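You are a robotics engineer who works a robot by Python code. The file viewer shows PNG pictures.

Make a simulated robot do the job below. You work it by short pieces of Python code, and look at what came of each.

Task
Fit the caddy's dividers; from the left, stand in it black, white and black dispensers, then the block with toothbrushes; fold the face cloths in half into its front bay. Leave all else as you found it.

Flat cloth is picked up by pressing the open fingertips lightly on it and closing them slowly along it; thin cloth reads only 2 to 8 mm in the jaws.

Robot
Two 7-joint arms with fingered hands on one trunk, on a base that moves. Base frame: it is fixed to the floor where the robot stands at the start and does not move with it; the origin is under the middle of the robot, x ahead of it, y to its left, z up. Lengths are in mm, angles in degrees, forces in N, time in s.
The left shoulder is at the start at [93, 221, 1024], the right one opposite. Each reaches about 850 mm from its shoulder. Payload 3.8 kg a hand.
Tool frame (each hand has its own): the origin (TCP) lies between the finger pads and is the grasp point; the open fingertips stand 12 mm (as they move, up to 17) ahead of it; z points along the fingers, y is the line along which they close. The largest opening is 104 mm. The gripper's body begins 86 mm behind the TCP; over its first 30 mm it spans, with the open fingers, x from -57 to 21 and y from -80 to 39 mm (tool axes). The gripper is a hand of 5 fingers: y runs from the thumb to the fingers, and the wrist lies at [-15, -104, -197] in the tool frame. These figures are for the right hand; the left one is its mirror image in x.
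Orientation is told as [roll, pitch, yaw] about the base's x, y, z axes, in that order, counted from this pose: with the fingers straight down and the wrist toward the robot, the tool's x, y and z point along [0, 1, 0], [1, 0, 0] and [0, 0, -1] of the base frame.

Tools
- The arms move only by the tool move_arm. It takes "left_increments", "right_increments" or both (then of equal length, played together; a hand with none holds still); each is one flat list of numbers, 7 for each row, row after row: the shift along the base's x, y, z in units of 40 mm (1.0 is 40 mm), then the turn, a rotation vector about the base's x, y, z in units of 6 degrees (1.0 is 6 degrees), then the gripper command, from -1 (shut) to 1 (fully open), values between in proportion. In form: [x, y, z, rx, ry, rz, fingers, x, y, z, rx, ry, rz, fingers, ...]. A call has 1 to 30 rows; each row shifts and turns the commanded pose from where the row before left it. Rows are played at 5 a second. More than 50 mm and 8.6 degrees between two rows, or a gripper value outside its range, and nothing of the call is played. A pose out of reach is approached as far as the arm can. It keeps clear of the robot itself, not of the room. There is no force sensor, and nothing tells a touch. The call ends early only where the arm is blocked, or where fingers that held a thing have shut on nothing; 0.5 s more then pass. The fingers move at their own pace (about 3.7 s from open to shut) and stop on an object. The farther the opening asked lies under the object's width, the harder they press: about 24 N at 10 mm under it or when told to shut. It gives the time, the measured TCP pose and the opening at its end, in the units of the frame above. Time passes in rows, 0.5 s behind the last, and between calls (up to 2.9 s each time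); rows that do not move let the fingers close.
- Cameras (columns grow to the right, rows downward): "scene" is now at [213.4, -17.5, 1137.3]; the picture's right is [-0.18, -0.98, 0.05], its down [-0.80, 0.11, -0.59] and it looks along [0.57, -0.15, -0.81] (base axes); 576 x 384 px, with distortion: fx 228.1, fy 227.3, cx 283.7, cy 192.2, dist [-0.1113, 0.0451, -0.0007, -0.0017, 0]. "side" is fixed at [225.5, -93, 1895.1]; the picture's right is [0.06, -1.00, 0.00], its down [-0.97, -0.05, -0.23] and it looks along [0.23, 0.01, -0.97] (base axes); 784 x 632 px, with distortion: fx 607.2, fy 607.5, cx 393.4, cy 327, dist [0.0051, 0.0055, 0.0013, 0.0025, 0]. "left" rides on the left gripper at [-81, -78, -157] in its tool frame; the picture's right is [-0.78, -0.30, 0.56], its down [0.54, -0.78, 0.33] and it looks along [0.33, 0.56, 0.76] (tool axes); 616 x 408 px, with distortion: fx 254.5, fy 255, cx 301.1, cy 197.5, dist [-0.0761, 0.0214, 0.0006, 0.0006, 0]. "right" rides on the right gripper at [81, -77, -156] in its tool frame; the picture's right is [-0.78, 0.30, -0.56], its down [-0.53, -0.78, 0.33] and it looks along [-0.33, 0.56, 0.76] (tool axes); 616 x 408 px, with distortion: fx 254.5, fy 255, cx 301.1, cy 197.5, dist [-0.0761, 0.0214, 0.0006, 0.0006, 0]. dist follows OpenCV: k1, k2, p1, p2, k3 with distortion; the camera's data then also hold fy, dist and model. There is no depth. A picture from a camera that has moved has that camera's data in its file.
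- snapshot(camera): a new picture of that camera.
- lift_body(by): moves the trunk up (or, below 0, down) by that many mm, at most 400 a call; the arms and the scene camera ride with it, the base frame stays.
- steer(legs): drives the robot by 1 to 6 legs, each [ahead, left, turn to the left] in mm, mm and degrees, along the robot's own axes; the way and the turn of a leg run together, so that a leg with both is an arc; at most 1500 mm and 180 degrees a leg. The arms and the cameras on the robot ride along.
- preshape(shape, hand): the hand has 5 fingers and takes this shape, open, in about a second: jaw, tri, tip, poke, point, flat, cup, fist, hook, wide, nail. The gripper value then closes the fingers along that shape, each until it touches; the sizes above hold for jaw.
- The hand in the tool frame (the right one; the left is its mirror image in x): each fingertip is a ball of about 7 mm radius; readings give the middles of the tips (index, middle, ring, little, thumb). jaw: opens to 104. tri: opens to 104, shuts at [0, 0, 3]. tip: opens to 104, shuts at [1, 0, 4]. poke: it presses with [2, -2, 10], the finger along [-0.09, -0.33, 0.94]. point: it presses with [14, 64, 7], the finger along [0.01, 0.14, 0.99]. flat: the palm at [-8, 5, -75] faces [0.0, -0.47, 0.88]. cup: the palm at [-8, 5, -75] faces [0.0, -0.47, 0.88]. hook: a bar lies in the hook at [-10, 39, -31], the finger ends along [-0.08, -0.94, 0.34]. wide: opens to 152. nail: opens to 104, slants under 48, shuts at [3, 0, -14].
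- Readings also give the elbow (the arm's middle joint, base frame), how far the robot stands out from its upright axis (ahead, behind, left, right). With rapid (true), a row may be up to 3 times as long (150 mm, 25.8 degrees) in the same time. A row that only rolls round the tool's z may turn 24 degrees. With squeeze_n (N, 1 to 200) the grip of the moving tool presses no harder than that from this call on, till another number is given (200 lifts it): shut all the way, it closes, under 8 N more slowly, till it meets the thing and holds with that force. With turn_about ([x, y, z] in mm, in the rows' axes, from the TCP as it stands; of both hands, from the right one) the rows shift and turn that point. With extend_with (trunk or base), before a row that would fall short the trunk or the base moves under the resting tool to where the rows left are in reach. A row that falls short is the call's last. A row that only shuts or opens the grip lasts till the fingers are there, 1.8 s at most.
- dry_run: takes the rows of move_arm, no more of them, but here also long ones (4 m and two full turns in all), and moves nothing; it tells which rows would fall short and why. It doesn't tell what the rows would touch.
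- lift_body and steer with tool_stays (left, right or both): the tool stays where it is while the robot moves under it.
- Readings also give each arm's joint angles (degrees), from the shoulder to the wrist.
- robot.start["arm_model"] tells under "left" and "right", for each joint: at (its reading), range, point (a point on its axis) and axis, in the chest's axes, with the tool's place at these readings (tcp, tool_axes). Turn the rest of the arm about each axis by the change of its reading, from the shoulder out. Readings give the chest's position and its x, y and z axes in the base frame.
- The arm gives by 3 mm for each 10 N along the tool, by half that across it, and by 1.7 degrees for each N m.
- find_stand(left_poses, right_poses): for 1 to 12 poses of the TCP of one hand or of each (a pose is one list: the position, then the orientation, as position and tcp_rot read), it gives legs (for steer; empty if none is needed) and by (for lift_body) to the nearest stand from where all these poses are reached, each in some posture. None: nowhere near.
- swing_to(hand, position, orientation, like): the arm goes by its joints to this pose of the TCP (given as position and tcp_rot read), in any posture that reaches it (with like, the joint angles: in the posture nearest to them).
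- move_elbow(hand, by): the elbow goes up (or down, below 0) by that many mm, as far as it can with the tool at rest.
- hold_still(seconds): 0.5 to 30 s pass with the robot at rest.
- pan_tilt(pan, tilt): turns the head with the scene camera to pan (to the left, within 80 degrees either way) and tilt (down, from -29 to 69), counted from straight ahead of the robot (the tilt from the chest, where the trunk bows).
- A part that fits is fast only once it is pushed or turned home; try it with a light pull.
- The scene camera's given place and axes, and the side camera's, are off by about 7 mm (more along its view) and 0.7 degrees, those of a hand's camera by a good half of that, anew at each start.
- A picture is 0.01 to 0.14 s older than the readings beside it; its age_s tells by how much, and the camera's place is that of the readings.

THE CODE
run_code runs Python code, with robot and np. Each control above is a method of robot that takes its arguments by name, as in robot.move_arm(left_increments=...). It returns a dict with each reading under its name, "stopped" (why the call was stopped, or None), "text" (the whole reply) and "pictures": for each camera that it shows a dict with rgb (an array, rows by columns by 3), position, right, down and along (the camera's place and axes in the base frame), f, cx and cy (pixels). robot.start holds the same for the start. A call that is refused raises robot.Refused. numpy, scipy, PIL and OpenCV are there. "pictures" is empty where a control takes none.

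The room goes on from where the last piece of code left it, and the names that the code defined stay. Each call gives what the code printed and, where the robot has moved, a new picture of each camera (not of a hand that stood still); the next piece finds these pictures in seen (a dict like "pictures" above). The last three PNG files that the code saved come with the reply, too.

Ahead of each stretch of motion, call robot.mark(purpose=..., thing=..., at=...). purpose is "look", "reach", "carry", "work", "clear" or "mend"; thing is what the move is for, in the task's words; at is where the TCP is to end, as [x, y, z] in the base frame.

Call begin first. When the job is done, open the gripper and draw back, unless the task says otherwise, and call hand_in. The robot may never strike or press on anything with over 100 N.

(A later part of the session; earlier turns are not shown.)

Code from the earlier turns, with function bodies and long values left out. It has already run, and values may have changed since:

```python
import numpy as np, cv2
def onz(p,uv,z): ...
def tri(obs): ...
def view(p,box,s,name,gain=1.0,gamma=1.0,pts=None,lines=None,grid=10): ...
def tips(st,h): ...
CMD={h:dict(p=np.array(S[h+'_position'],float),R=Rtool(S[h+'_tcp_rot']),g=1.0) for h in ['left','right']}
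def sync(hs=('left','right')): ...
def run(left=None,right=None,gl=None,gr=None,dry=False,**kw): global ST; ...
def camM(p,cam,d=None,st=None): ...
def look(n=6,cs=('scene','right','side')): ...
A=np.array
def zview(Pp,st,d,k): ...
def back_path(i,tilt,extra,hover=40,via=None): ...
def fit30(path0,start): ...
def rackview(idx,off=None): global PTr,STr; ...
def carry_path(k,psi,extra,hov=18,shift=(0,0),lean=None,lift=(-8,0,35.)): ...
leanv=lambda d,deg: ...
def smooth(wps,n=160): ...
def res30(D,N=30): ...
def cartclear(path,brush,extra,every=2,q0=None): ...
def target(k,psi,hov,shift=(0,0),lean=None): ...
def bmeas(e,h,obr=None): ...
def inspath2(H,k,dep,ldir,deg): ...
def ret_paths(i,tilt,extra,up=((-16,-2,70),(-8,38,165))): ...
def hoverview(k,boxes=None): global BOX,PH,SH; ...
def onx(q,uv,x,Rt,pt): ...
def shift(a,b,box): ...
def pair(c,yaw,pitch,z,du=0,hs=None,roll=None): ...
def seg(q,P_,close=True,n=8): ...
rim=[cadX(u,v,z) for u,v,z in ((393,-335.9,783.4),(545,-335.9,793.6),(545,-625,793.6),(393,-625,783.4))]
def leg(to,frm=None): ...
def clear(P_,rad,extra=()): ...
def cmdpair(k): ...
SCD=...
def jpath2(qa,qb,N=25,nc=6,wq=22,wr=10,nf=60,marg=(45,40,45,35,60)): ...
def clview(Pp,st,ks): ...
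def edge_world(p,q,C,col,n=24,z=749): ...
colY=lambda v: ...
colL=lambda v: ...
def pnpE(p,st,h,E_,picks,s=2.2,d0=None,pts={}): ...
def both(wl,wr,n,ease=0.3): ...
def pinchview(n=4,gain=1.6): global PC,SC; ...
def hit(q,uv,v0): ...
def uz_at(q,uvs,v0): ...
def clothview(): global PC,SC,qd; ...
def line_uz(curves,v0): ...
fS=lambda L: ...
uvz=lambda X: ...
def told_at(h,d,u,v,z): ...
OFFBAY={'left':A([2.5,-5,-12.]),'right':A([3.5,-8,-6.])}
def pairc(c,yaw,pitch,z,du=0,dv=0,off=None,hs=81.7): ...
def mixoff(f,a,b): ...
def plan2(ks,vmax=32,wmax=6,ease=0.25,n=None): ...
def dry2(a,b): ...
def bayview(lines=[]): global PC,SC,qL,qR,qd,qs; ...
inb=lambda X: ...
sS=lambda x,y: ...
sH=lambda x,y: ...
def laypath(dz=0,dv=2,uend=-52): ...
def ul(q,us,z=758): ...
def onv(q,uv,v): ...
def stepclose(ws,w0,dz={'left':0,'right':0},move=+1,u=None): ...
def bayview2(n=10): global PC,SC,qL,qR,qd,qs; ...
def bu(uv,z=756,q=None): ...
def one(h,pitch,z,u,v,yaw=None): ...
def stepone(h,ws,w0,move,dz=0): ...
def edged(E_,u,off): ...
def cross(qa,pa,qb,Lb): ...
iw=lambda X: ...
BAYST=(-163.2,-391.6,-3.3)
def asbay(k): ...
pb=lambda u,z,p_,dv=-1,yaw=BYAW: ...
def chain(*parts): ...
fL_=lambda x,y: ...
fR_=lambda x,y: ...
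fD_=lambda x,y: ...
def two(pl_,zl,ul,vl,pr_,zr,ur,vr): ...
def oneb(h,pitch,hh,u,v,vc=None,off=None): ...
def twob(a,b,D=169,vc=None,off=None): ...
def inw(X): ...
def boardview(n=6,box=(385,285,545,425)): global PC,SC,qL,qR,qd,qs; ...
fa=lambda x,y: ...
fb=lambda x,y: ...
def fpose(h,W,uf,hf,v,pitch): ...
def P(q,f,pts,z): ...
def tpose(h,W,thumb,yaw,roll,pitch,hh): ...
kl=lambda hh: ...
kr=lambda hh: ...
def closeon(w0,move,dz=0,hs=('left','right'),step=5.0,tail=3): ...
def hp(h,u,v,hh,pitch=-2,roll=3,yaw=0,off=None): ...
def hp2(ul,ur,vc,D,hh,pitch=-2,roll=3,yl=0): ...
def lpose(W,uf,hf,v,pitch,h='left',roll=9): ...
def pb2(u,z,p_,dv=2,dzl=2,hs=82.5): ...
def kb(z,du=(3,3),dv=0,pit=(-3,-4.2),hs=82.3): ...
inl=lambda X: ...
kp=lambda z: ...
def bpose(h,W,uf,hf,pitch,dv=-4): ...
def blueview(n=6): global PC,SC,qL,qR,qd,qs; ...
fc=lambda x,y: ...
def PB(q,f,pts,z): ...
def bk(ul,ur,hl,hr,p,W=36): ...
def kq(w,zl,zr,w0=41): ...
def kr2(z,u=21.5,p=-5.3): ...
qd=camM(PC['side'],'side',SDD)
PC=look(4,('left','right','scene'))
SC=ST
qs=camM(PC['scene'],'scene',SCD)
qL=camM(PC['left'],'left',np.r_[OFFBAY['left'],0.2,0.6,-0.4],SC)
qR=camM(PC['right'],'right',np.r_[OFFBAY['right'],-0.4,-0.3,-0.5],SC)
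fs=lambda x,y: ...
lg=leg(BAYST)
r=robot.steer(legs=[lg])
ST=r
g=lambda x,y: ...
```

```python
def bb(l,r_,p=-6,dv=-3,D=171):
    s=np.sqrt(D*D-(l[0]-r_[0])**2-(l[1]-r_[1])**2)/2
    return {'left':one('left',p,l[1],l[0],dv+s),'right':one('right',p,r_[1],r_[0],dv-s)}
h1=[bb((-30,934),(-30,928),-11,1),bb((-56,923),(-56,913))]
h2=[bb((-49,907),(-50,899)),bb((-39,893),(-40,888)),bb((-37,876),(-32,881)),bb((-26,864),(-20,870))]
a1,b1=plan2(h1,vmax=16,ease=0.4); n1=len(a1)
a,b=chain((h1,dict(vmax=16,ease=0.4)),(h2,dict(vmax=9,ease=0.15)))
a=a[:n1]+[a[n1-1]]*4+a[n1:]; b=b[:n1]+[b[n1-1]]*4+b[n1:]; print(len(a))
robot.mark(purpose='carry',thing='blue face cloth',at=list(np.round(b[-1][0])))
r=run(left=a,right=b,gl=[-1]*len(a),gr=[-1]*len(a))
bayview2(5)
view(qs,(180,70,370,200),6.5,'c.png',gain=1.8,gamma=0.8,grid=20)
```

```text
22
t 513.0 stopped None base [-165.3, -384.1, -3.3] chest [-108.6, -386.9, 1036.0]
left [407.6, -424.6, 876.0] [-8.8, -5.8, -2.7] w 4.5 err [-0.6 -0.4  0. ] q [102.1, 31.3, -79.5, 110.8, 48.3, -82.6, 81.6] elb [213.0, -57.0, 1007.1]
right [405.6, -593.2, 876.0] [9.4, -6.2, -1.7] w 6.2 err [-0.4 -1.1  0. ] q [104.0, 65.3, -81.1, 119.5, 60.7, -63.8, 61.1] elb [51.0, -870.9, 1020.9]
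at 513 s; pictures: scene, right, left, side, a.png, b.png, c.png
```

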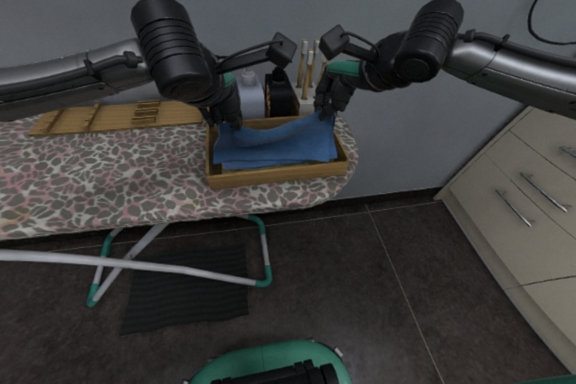

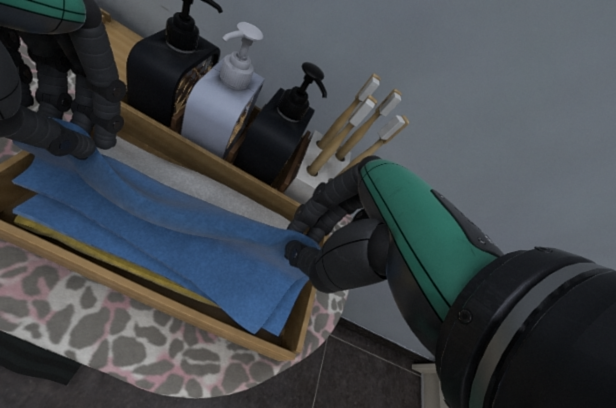

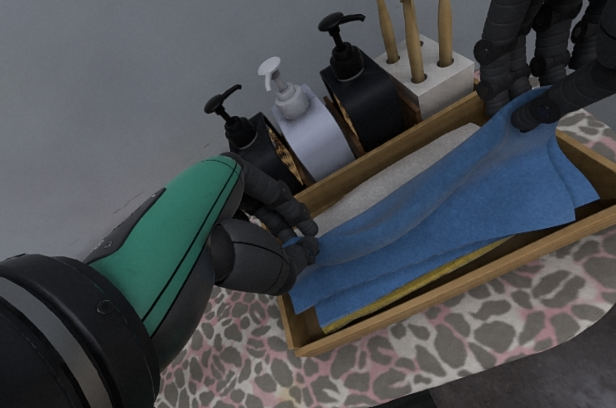

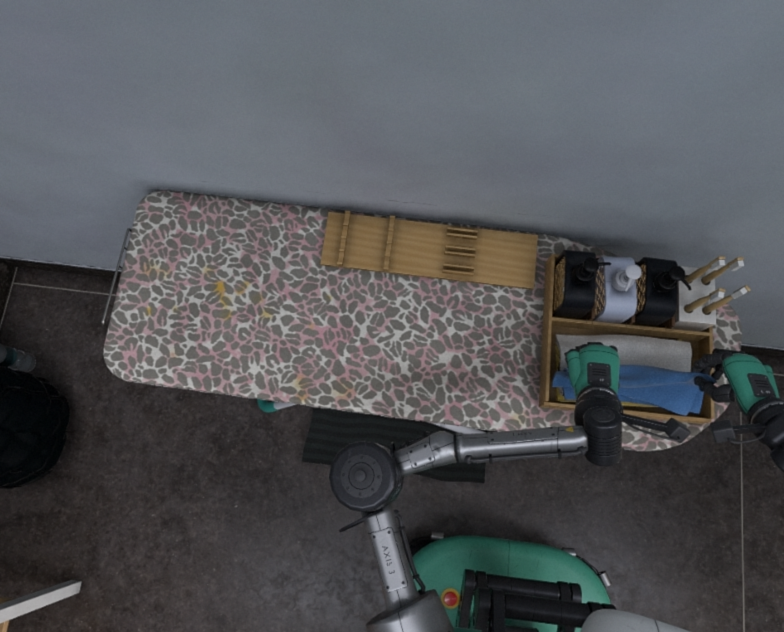

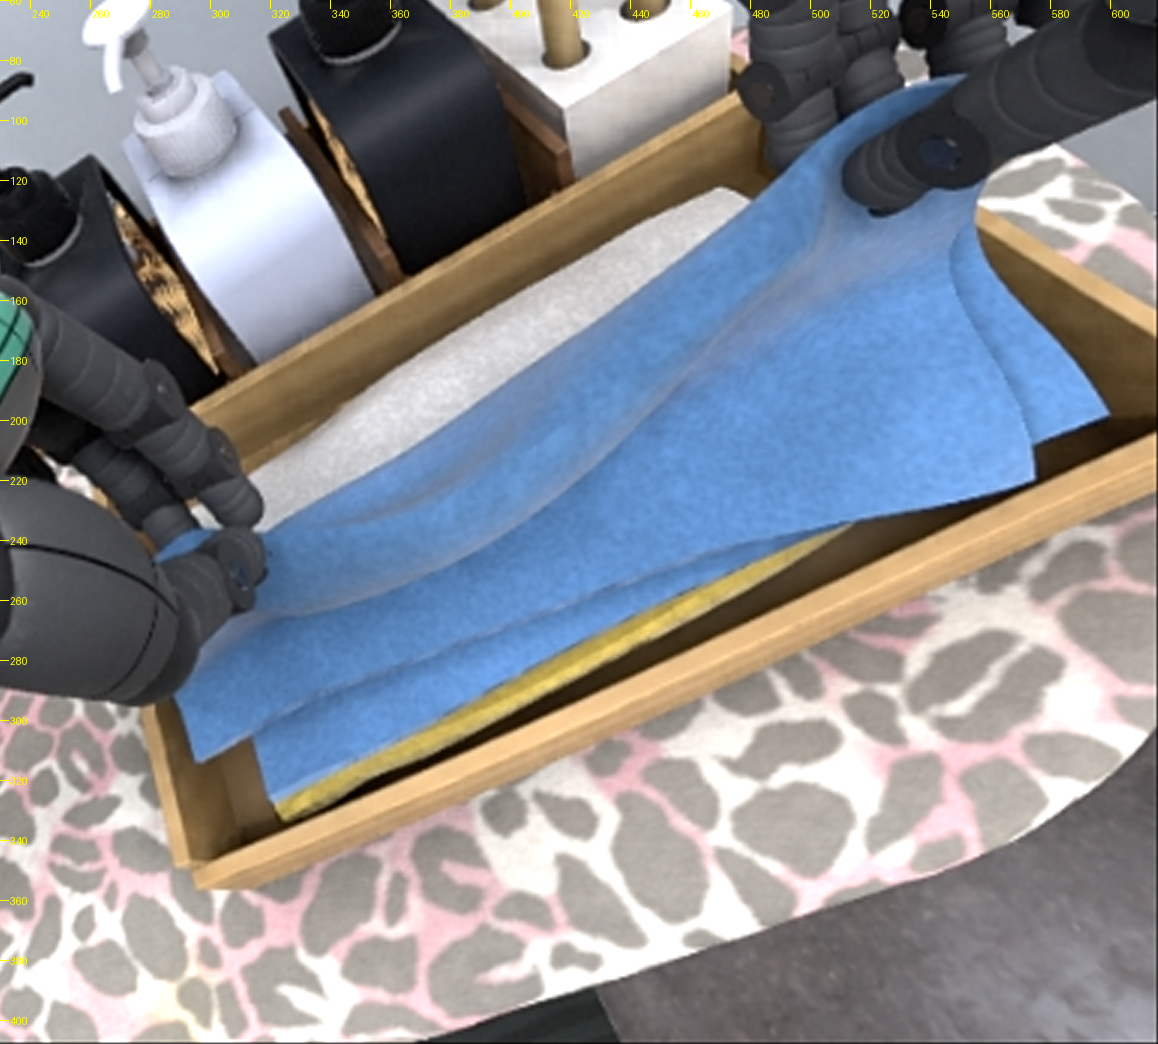

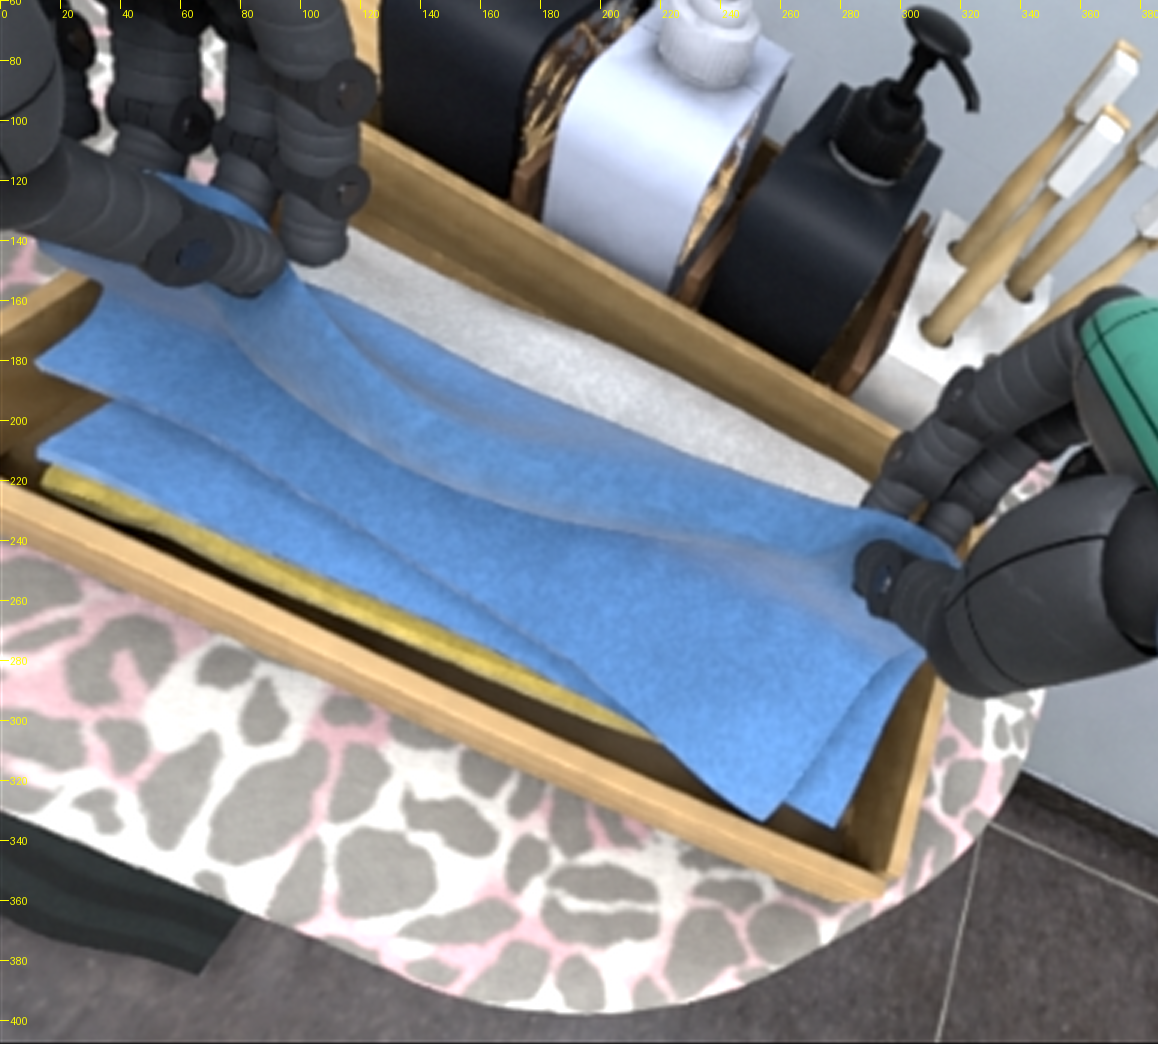

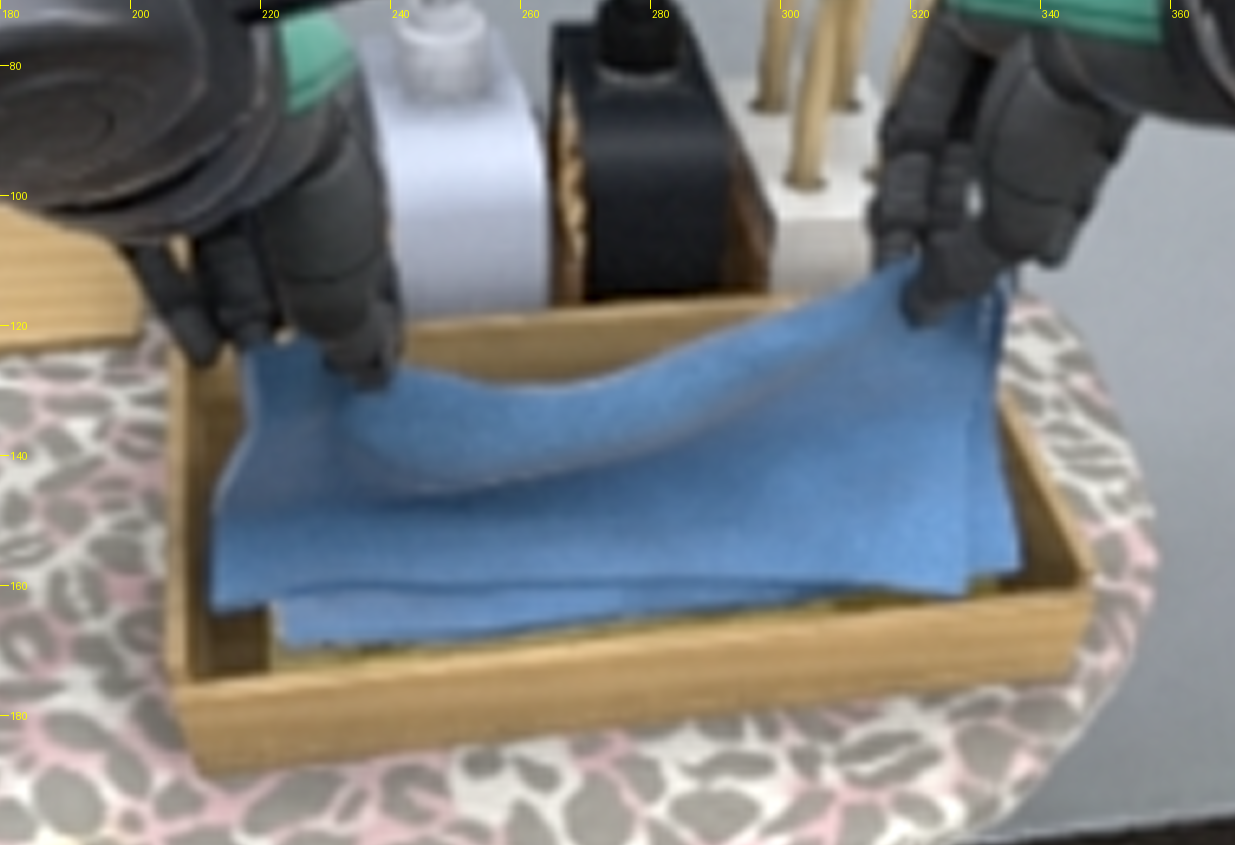

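```python
print(CMD)
bayview2(1) if False else None
```

```text
{'left': {'p': array([ 408.2, -424.2,  876. ]), 'R': array([[ 0.1,  1. ,  0.1],
       [ 1. , -0. , -0.2],
       [-0.2,  0.1, -1. ]]), 'g': -1}, 'right': {'p': array([ 406. , -592.1,  876. ]), 'R': array([[ 0. ,  1. ,  0.1],
       [ 1. , -0. ,  0.2],
       [ 0.2,  0.1, -1. ]]), 'g': -1}}
at 513 s; pictures: none, as the robot has not moved
```

```python
bayview2(8)
for h in ('left','right'): print(h,[inb(t) for t in tips(ST,h)], ST[h+'_position'])
```

```text
left [[-15.7, 78.9, 873.7], [-18.7, 98.3, 870.8], [-24.6, 113.7, 871.9], [-23.5, 130.3, 882.5], [-30.4, 83.4, 875.9]] [407.6, -424.6, 876.0]
right [[-12.7, -75.6, 874.6], [-12.4, -91.7, 871.8], [-18.3, -109.1, 872.7], [-17.0, -124.4, 881.7], [-29.4, -79.7, 875.2]] [405.6, -593.2, 876.0]
at 513 s; pictures: c.png, a.png, b.png
```

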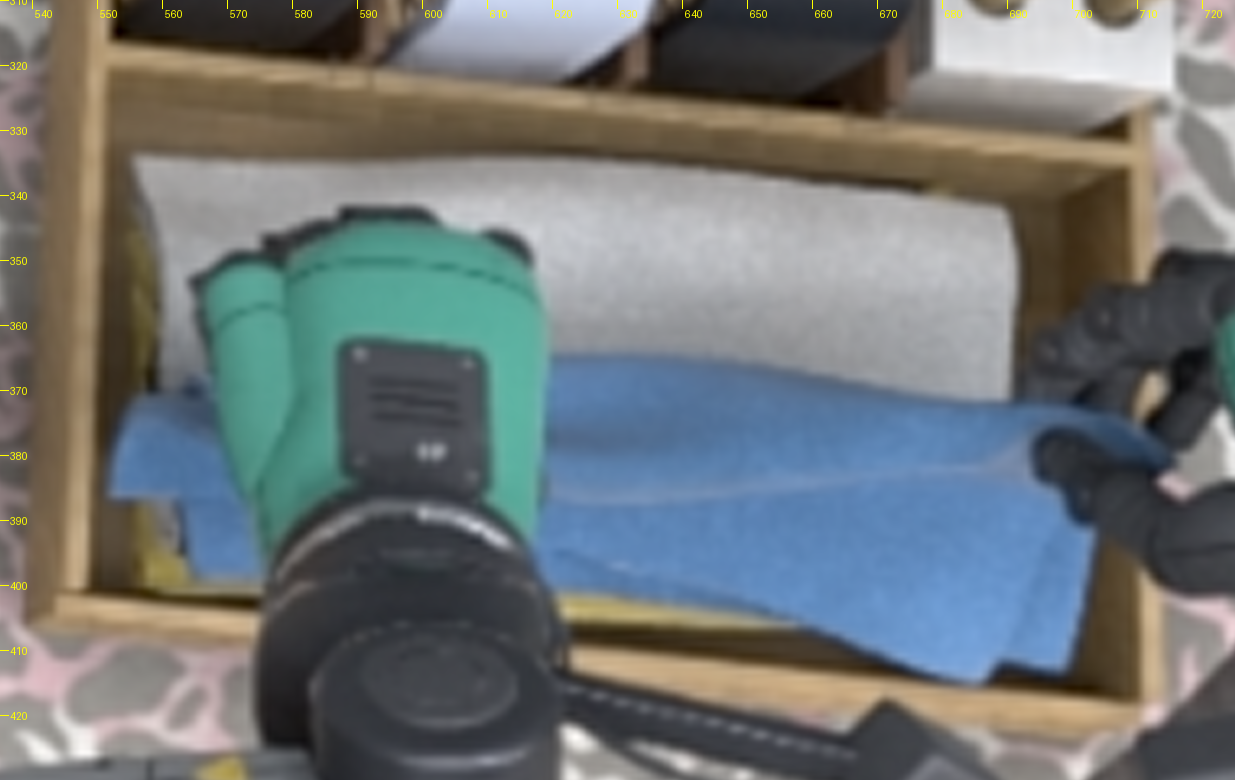

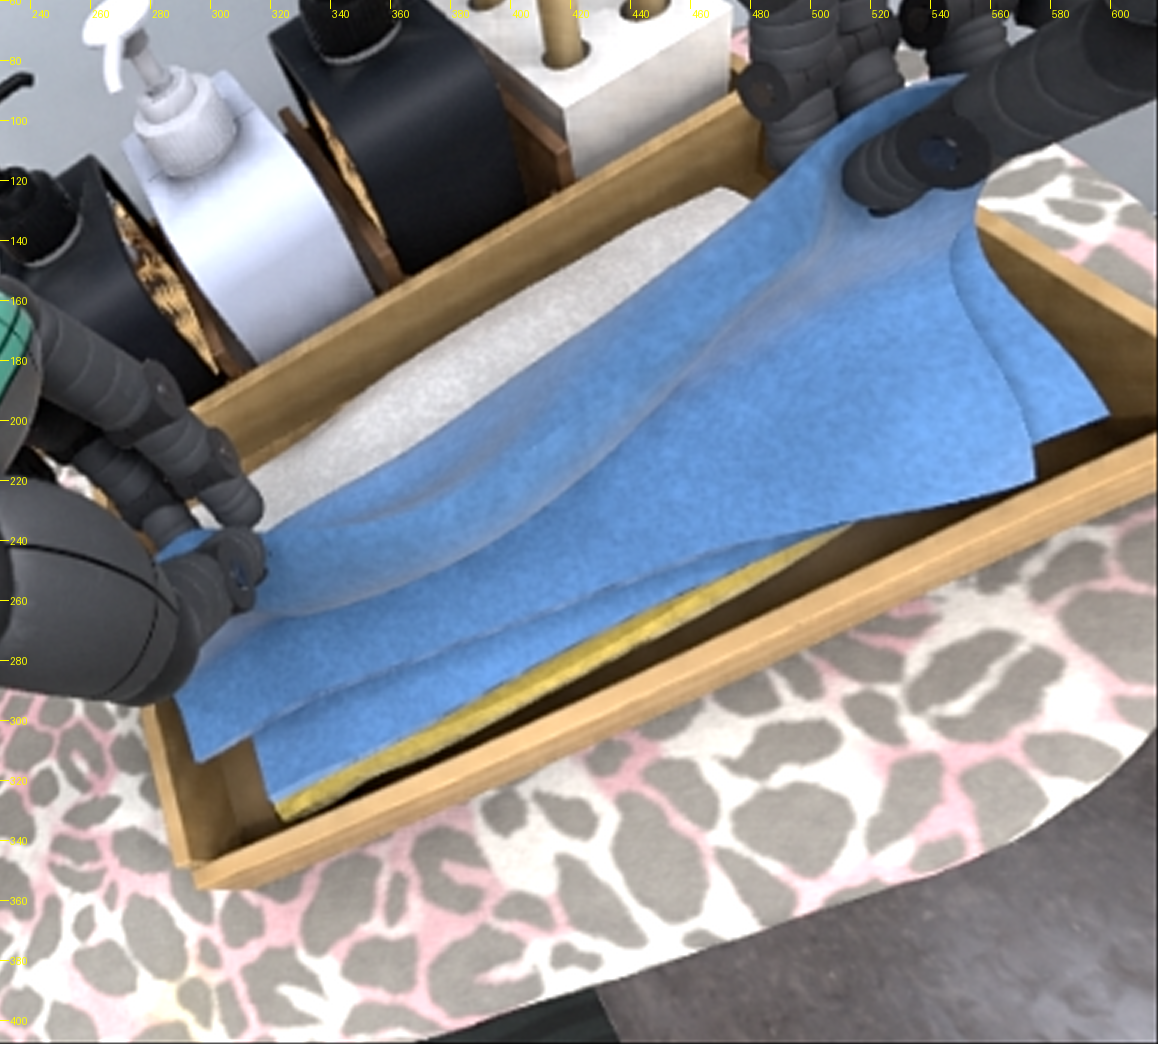

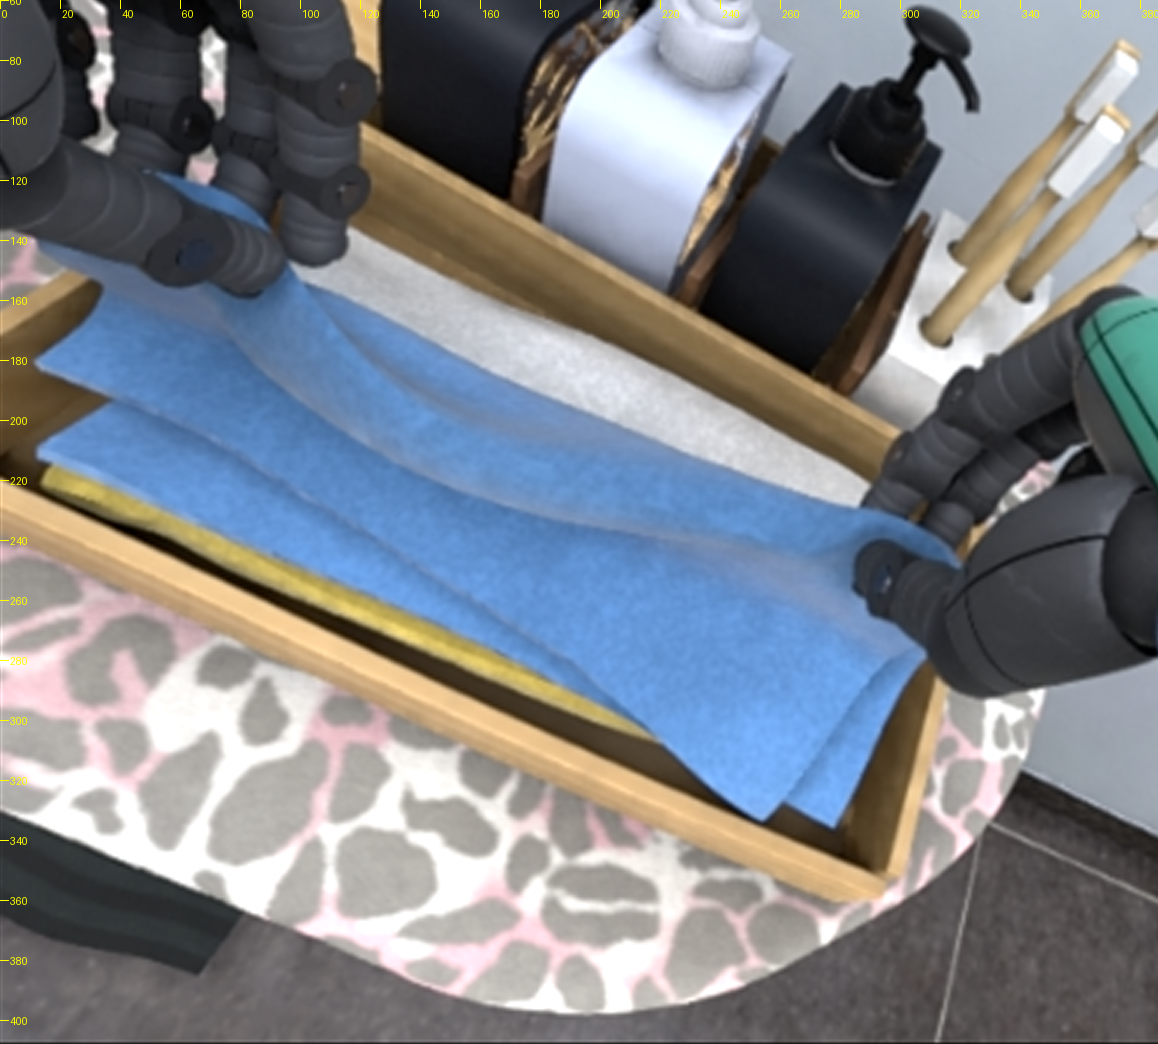

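```python
obs={'topL':((295.7,314),(12,180.3),(551.9,386.2)),'botL':((321,327.7),(12.7,211.7),(564.7,398.9)),'topR':((575,220),(254.3,333.7),(686.5,415.4)),'botR':((600,197.7),(278.7,336),(699.3,413.4))}
for k,(a,b,c) in obs.items():
    X,e=tri([(qL,A(a)),(qR,A(b)),(qd,A(c))]); print(k,inb(X),e)
    X,e=tri([(qL,A(a)),(qR,A(b))]); print('   ',inb(X),e)
```

```text
topL [-47.2, 137.1, 786.5] [array([ 0.2, -0.7]), array([-1.3,  0.4]), array([-0. , -0.1])]
    [-45.8, 139.6, 782.3] [array([-0.2, -0.6]), array([-0.7,  0.6])]
botL [-68.8, 114.2, 790.3] [array([ 0.4, -0.9]), array([-1.3,  0.1]), array([-0.1,  0.1])]
    [-67.6, 117.0, 784.6] [array([-0.2, -0.5]), array([-0.6,  0.5])]
topR [-74.9, -103.3, 787.8] [array([ 2.3, -0.7]), array([0.1, 0.5]), array([-1. , -0.4])]
    [-73.8, -104.3, 783.3] [array([-0.1, -0.1]), array([-0. ,  0.1])]
botR [-68.6, -126.4, 788.3] [array([ 2.1, -0. ]), array([0.1, 0.5]), array([-0.7, -0.6])]
    [-67.6, -127.1, 785.9] [array([0.1, 0.1]), array([ 0. , -0.1])]
at 513 s; pictures: none, as the robot has not moved
```

```python
ks=[bb((-35,867),(-18,870),dv=-7),bb((-44,861),(-16,870),dv=-11)]
a,b=plan2(ks,vmax=6)
print(len(a))
robot.mark(purpose='carry',thing='blue face cloth',at=ks[-1]['left'][0].tolist())
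r=run(left=a,right=b)
bayview2(8)
```

```text
6
t 514.5 stopped None base [-165.3, -384.1, -3.3] chest [-108.5, -387.0, 1035.1]
left [389.4, -433.6, 873.0] [-8.8, -5.9, -2.6] w 4.5 err [-0.4 -1.   0. ] q [103.1, 30.4, -80.8, 113.4, 48.0, -84.3, 85.0] elb [215.0, -60.9, 1009.1]
right [409.7, -599.4, 875.6] [9.4, -6.2, -1.7] w 6.2 err [-0.  -0.3 -0.4] q [105.7, 65.8, -82.9, 118.5, 61.7, -62.7, 60.1] elb [49.1, -872.0, 1023.8]
at 515 s; pictures: scene, right, left, side, c.png, a.png, b.png
```

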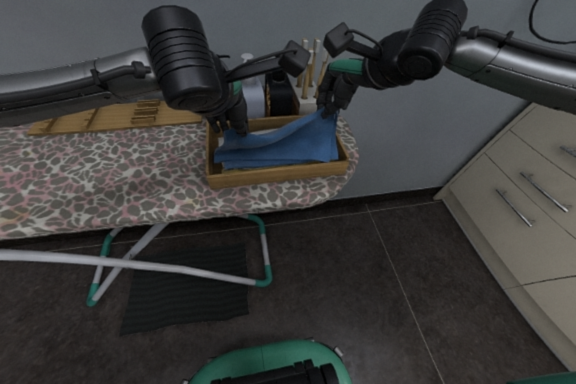

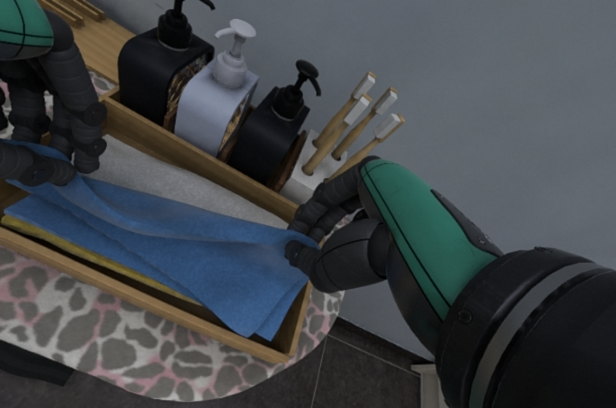

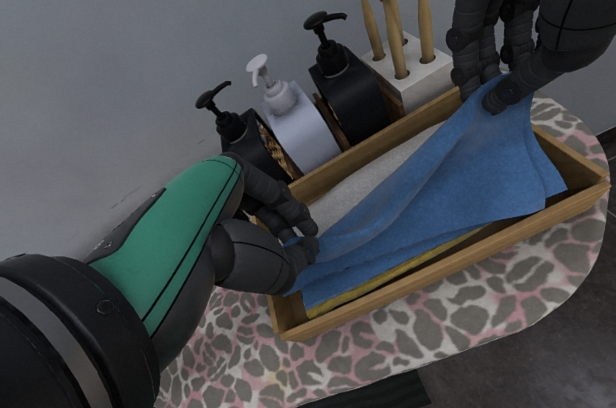

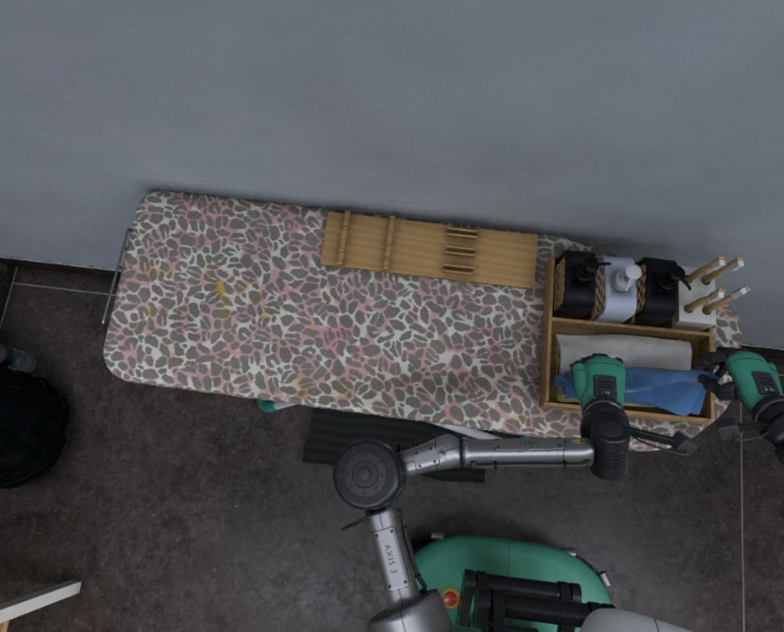

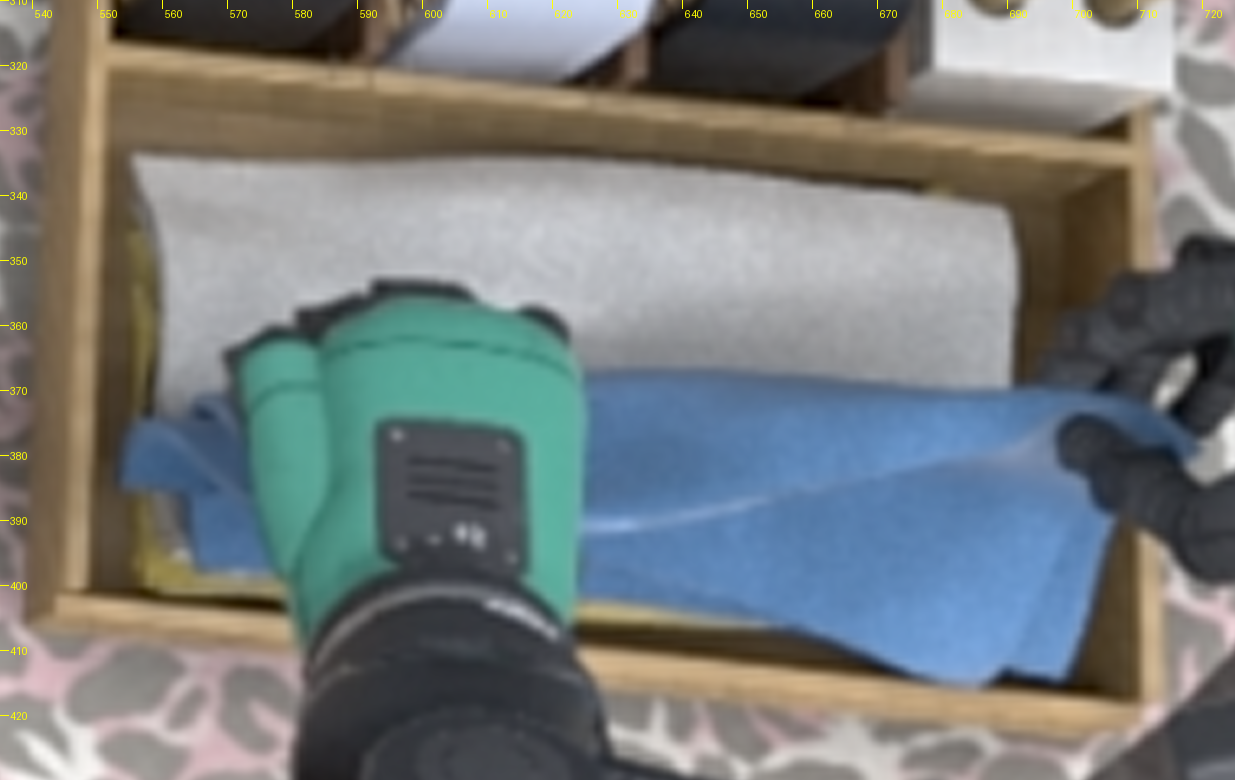

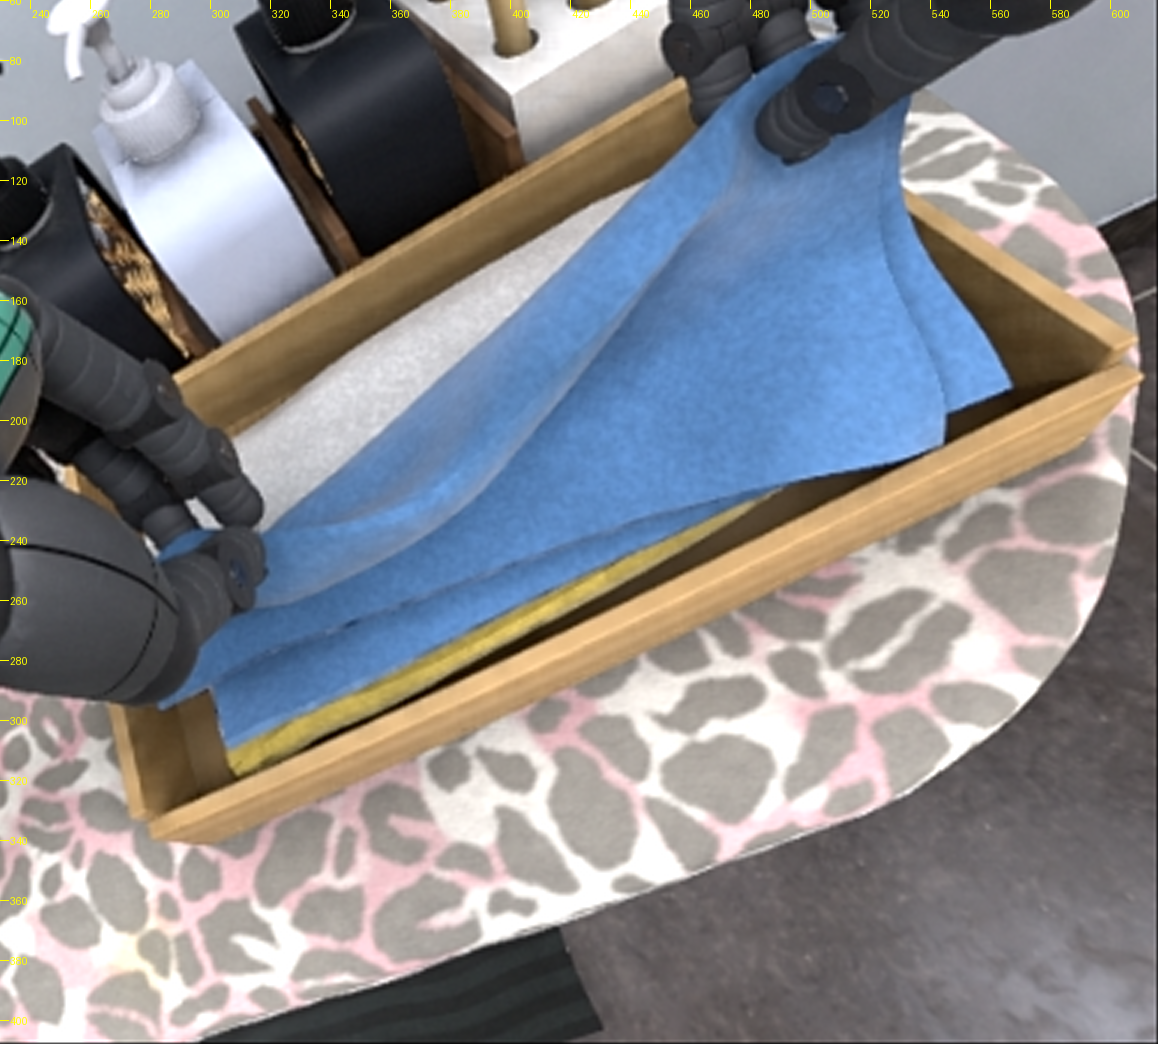

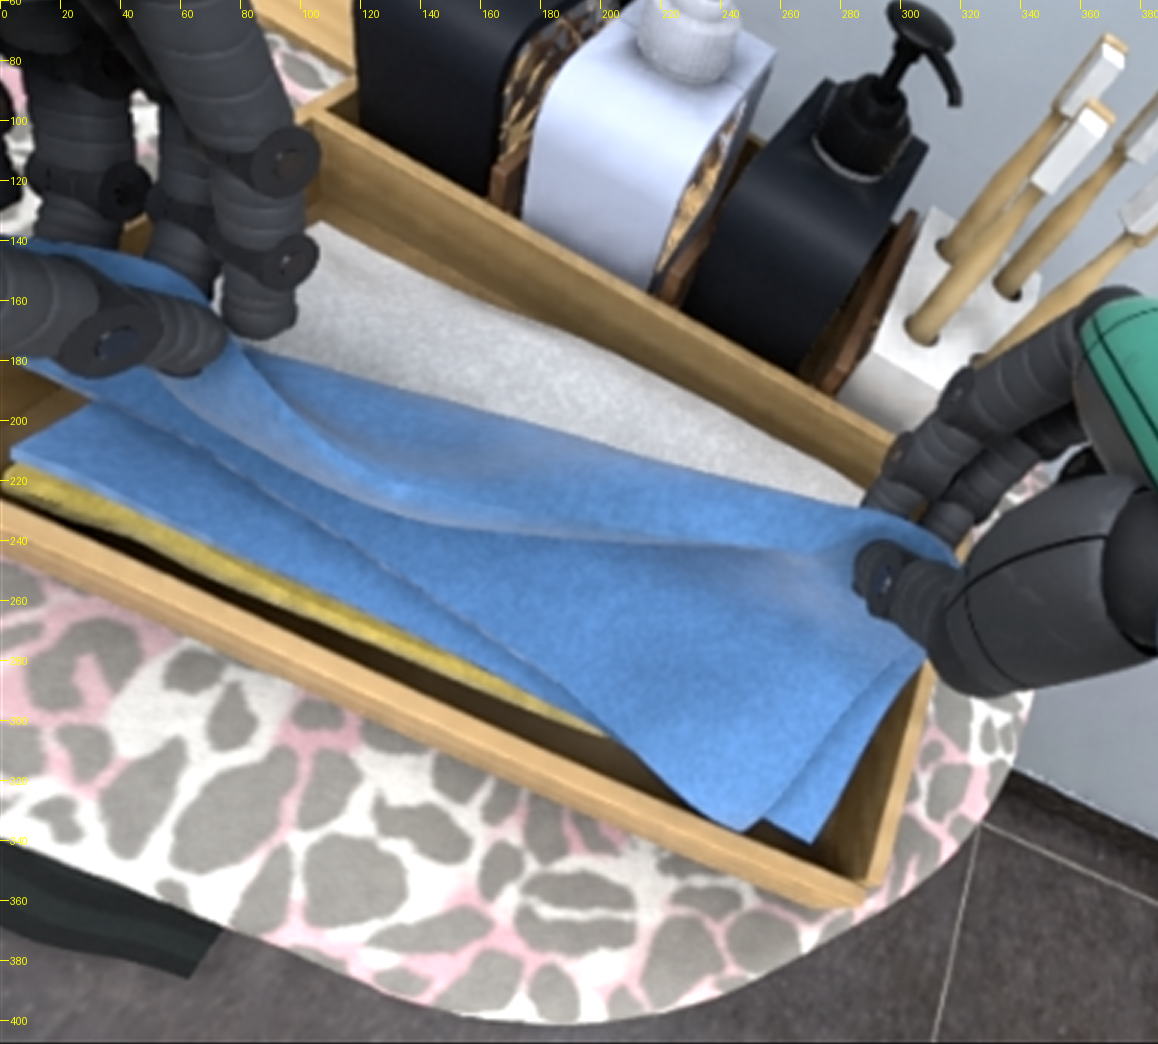

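```python
ks=[bb((-52,877),(-40,890),dv=-10),bb((-58,890),(-56,908),dv=-13),bb((-60,890),(-60,909),dv=-22)]
a,b=plan2(ks,vmax=9)
print(len(a))
robot.mark(purpose='carry',thing='blue face cloth',at=ks[-1]['left'][0].tolist())
r=run(left=a,right=b)
bayview2(8)
```

```text
11
t 517.2 stopped None base [-165.3, -384.1, -3.3] chest [-108.6, -386.9, 1035.1]
left [373.0, -443.1, 902.6] [-8.8, -5.9, -2.7] w 4.5 err [-0.4 -0.9  0.6] q [105.3, 28.3, -78.0, 114.5, 50.9, -88.8, 85.7] elb [219.1, -71.0, 1021.1]
right [364.8, -610.2, 914.8] [9.4, -6.3, -1.7] w 6.2 err [-0.5 -1.2 -0.2] q [108.6, 73.0, -78.3, 126.8, 67.8, -67.7, 59.2] elb [13.9, -886.0, 1032.2]
at 518 s; pictures: scene, right, left, side, c.png, a.png, b.png
```

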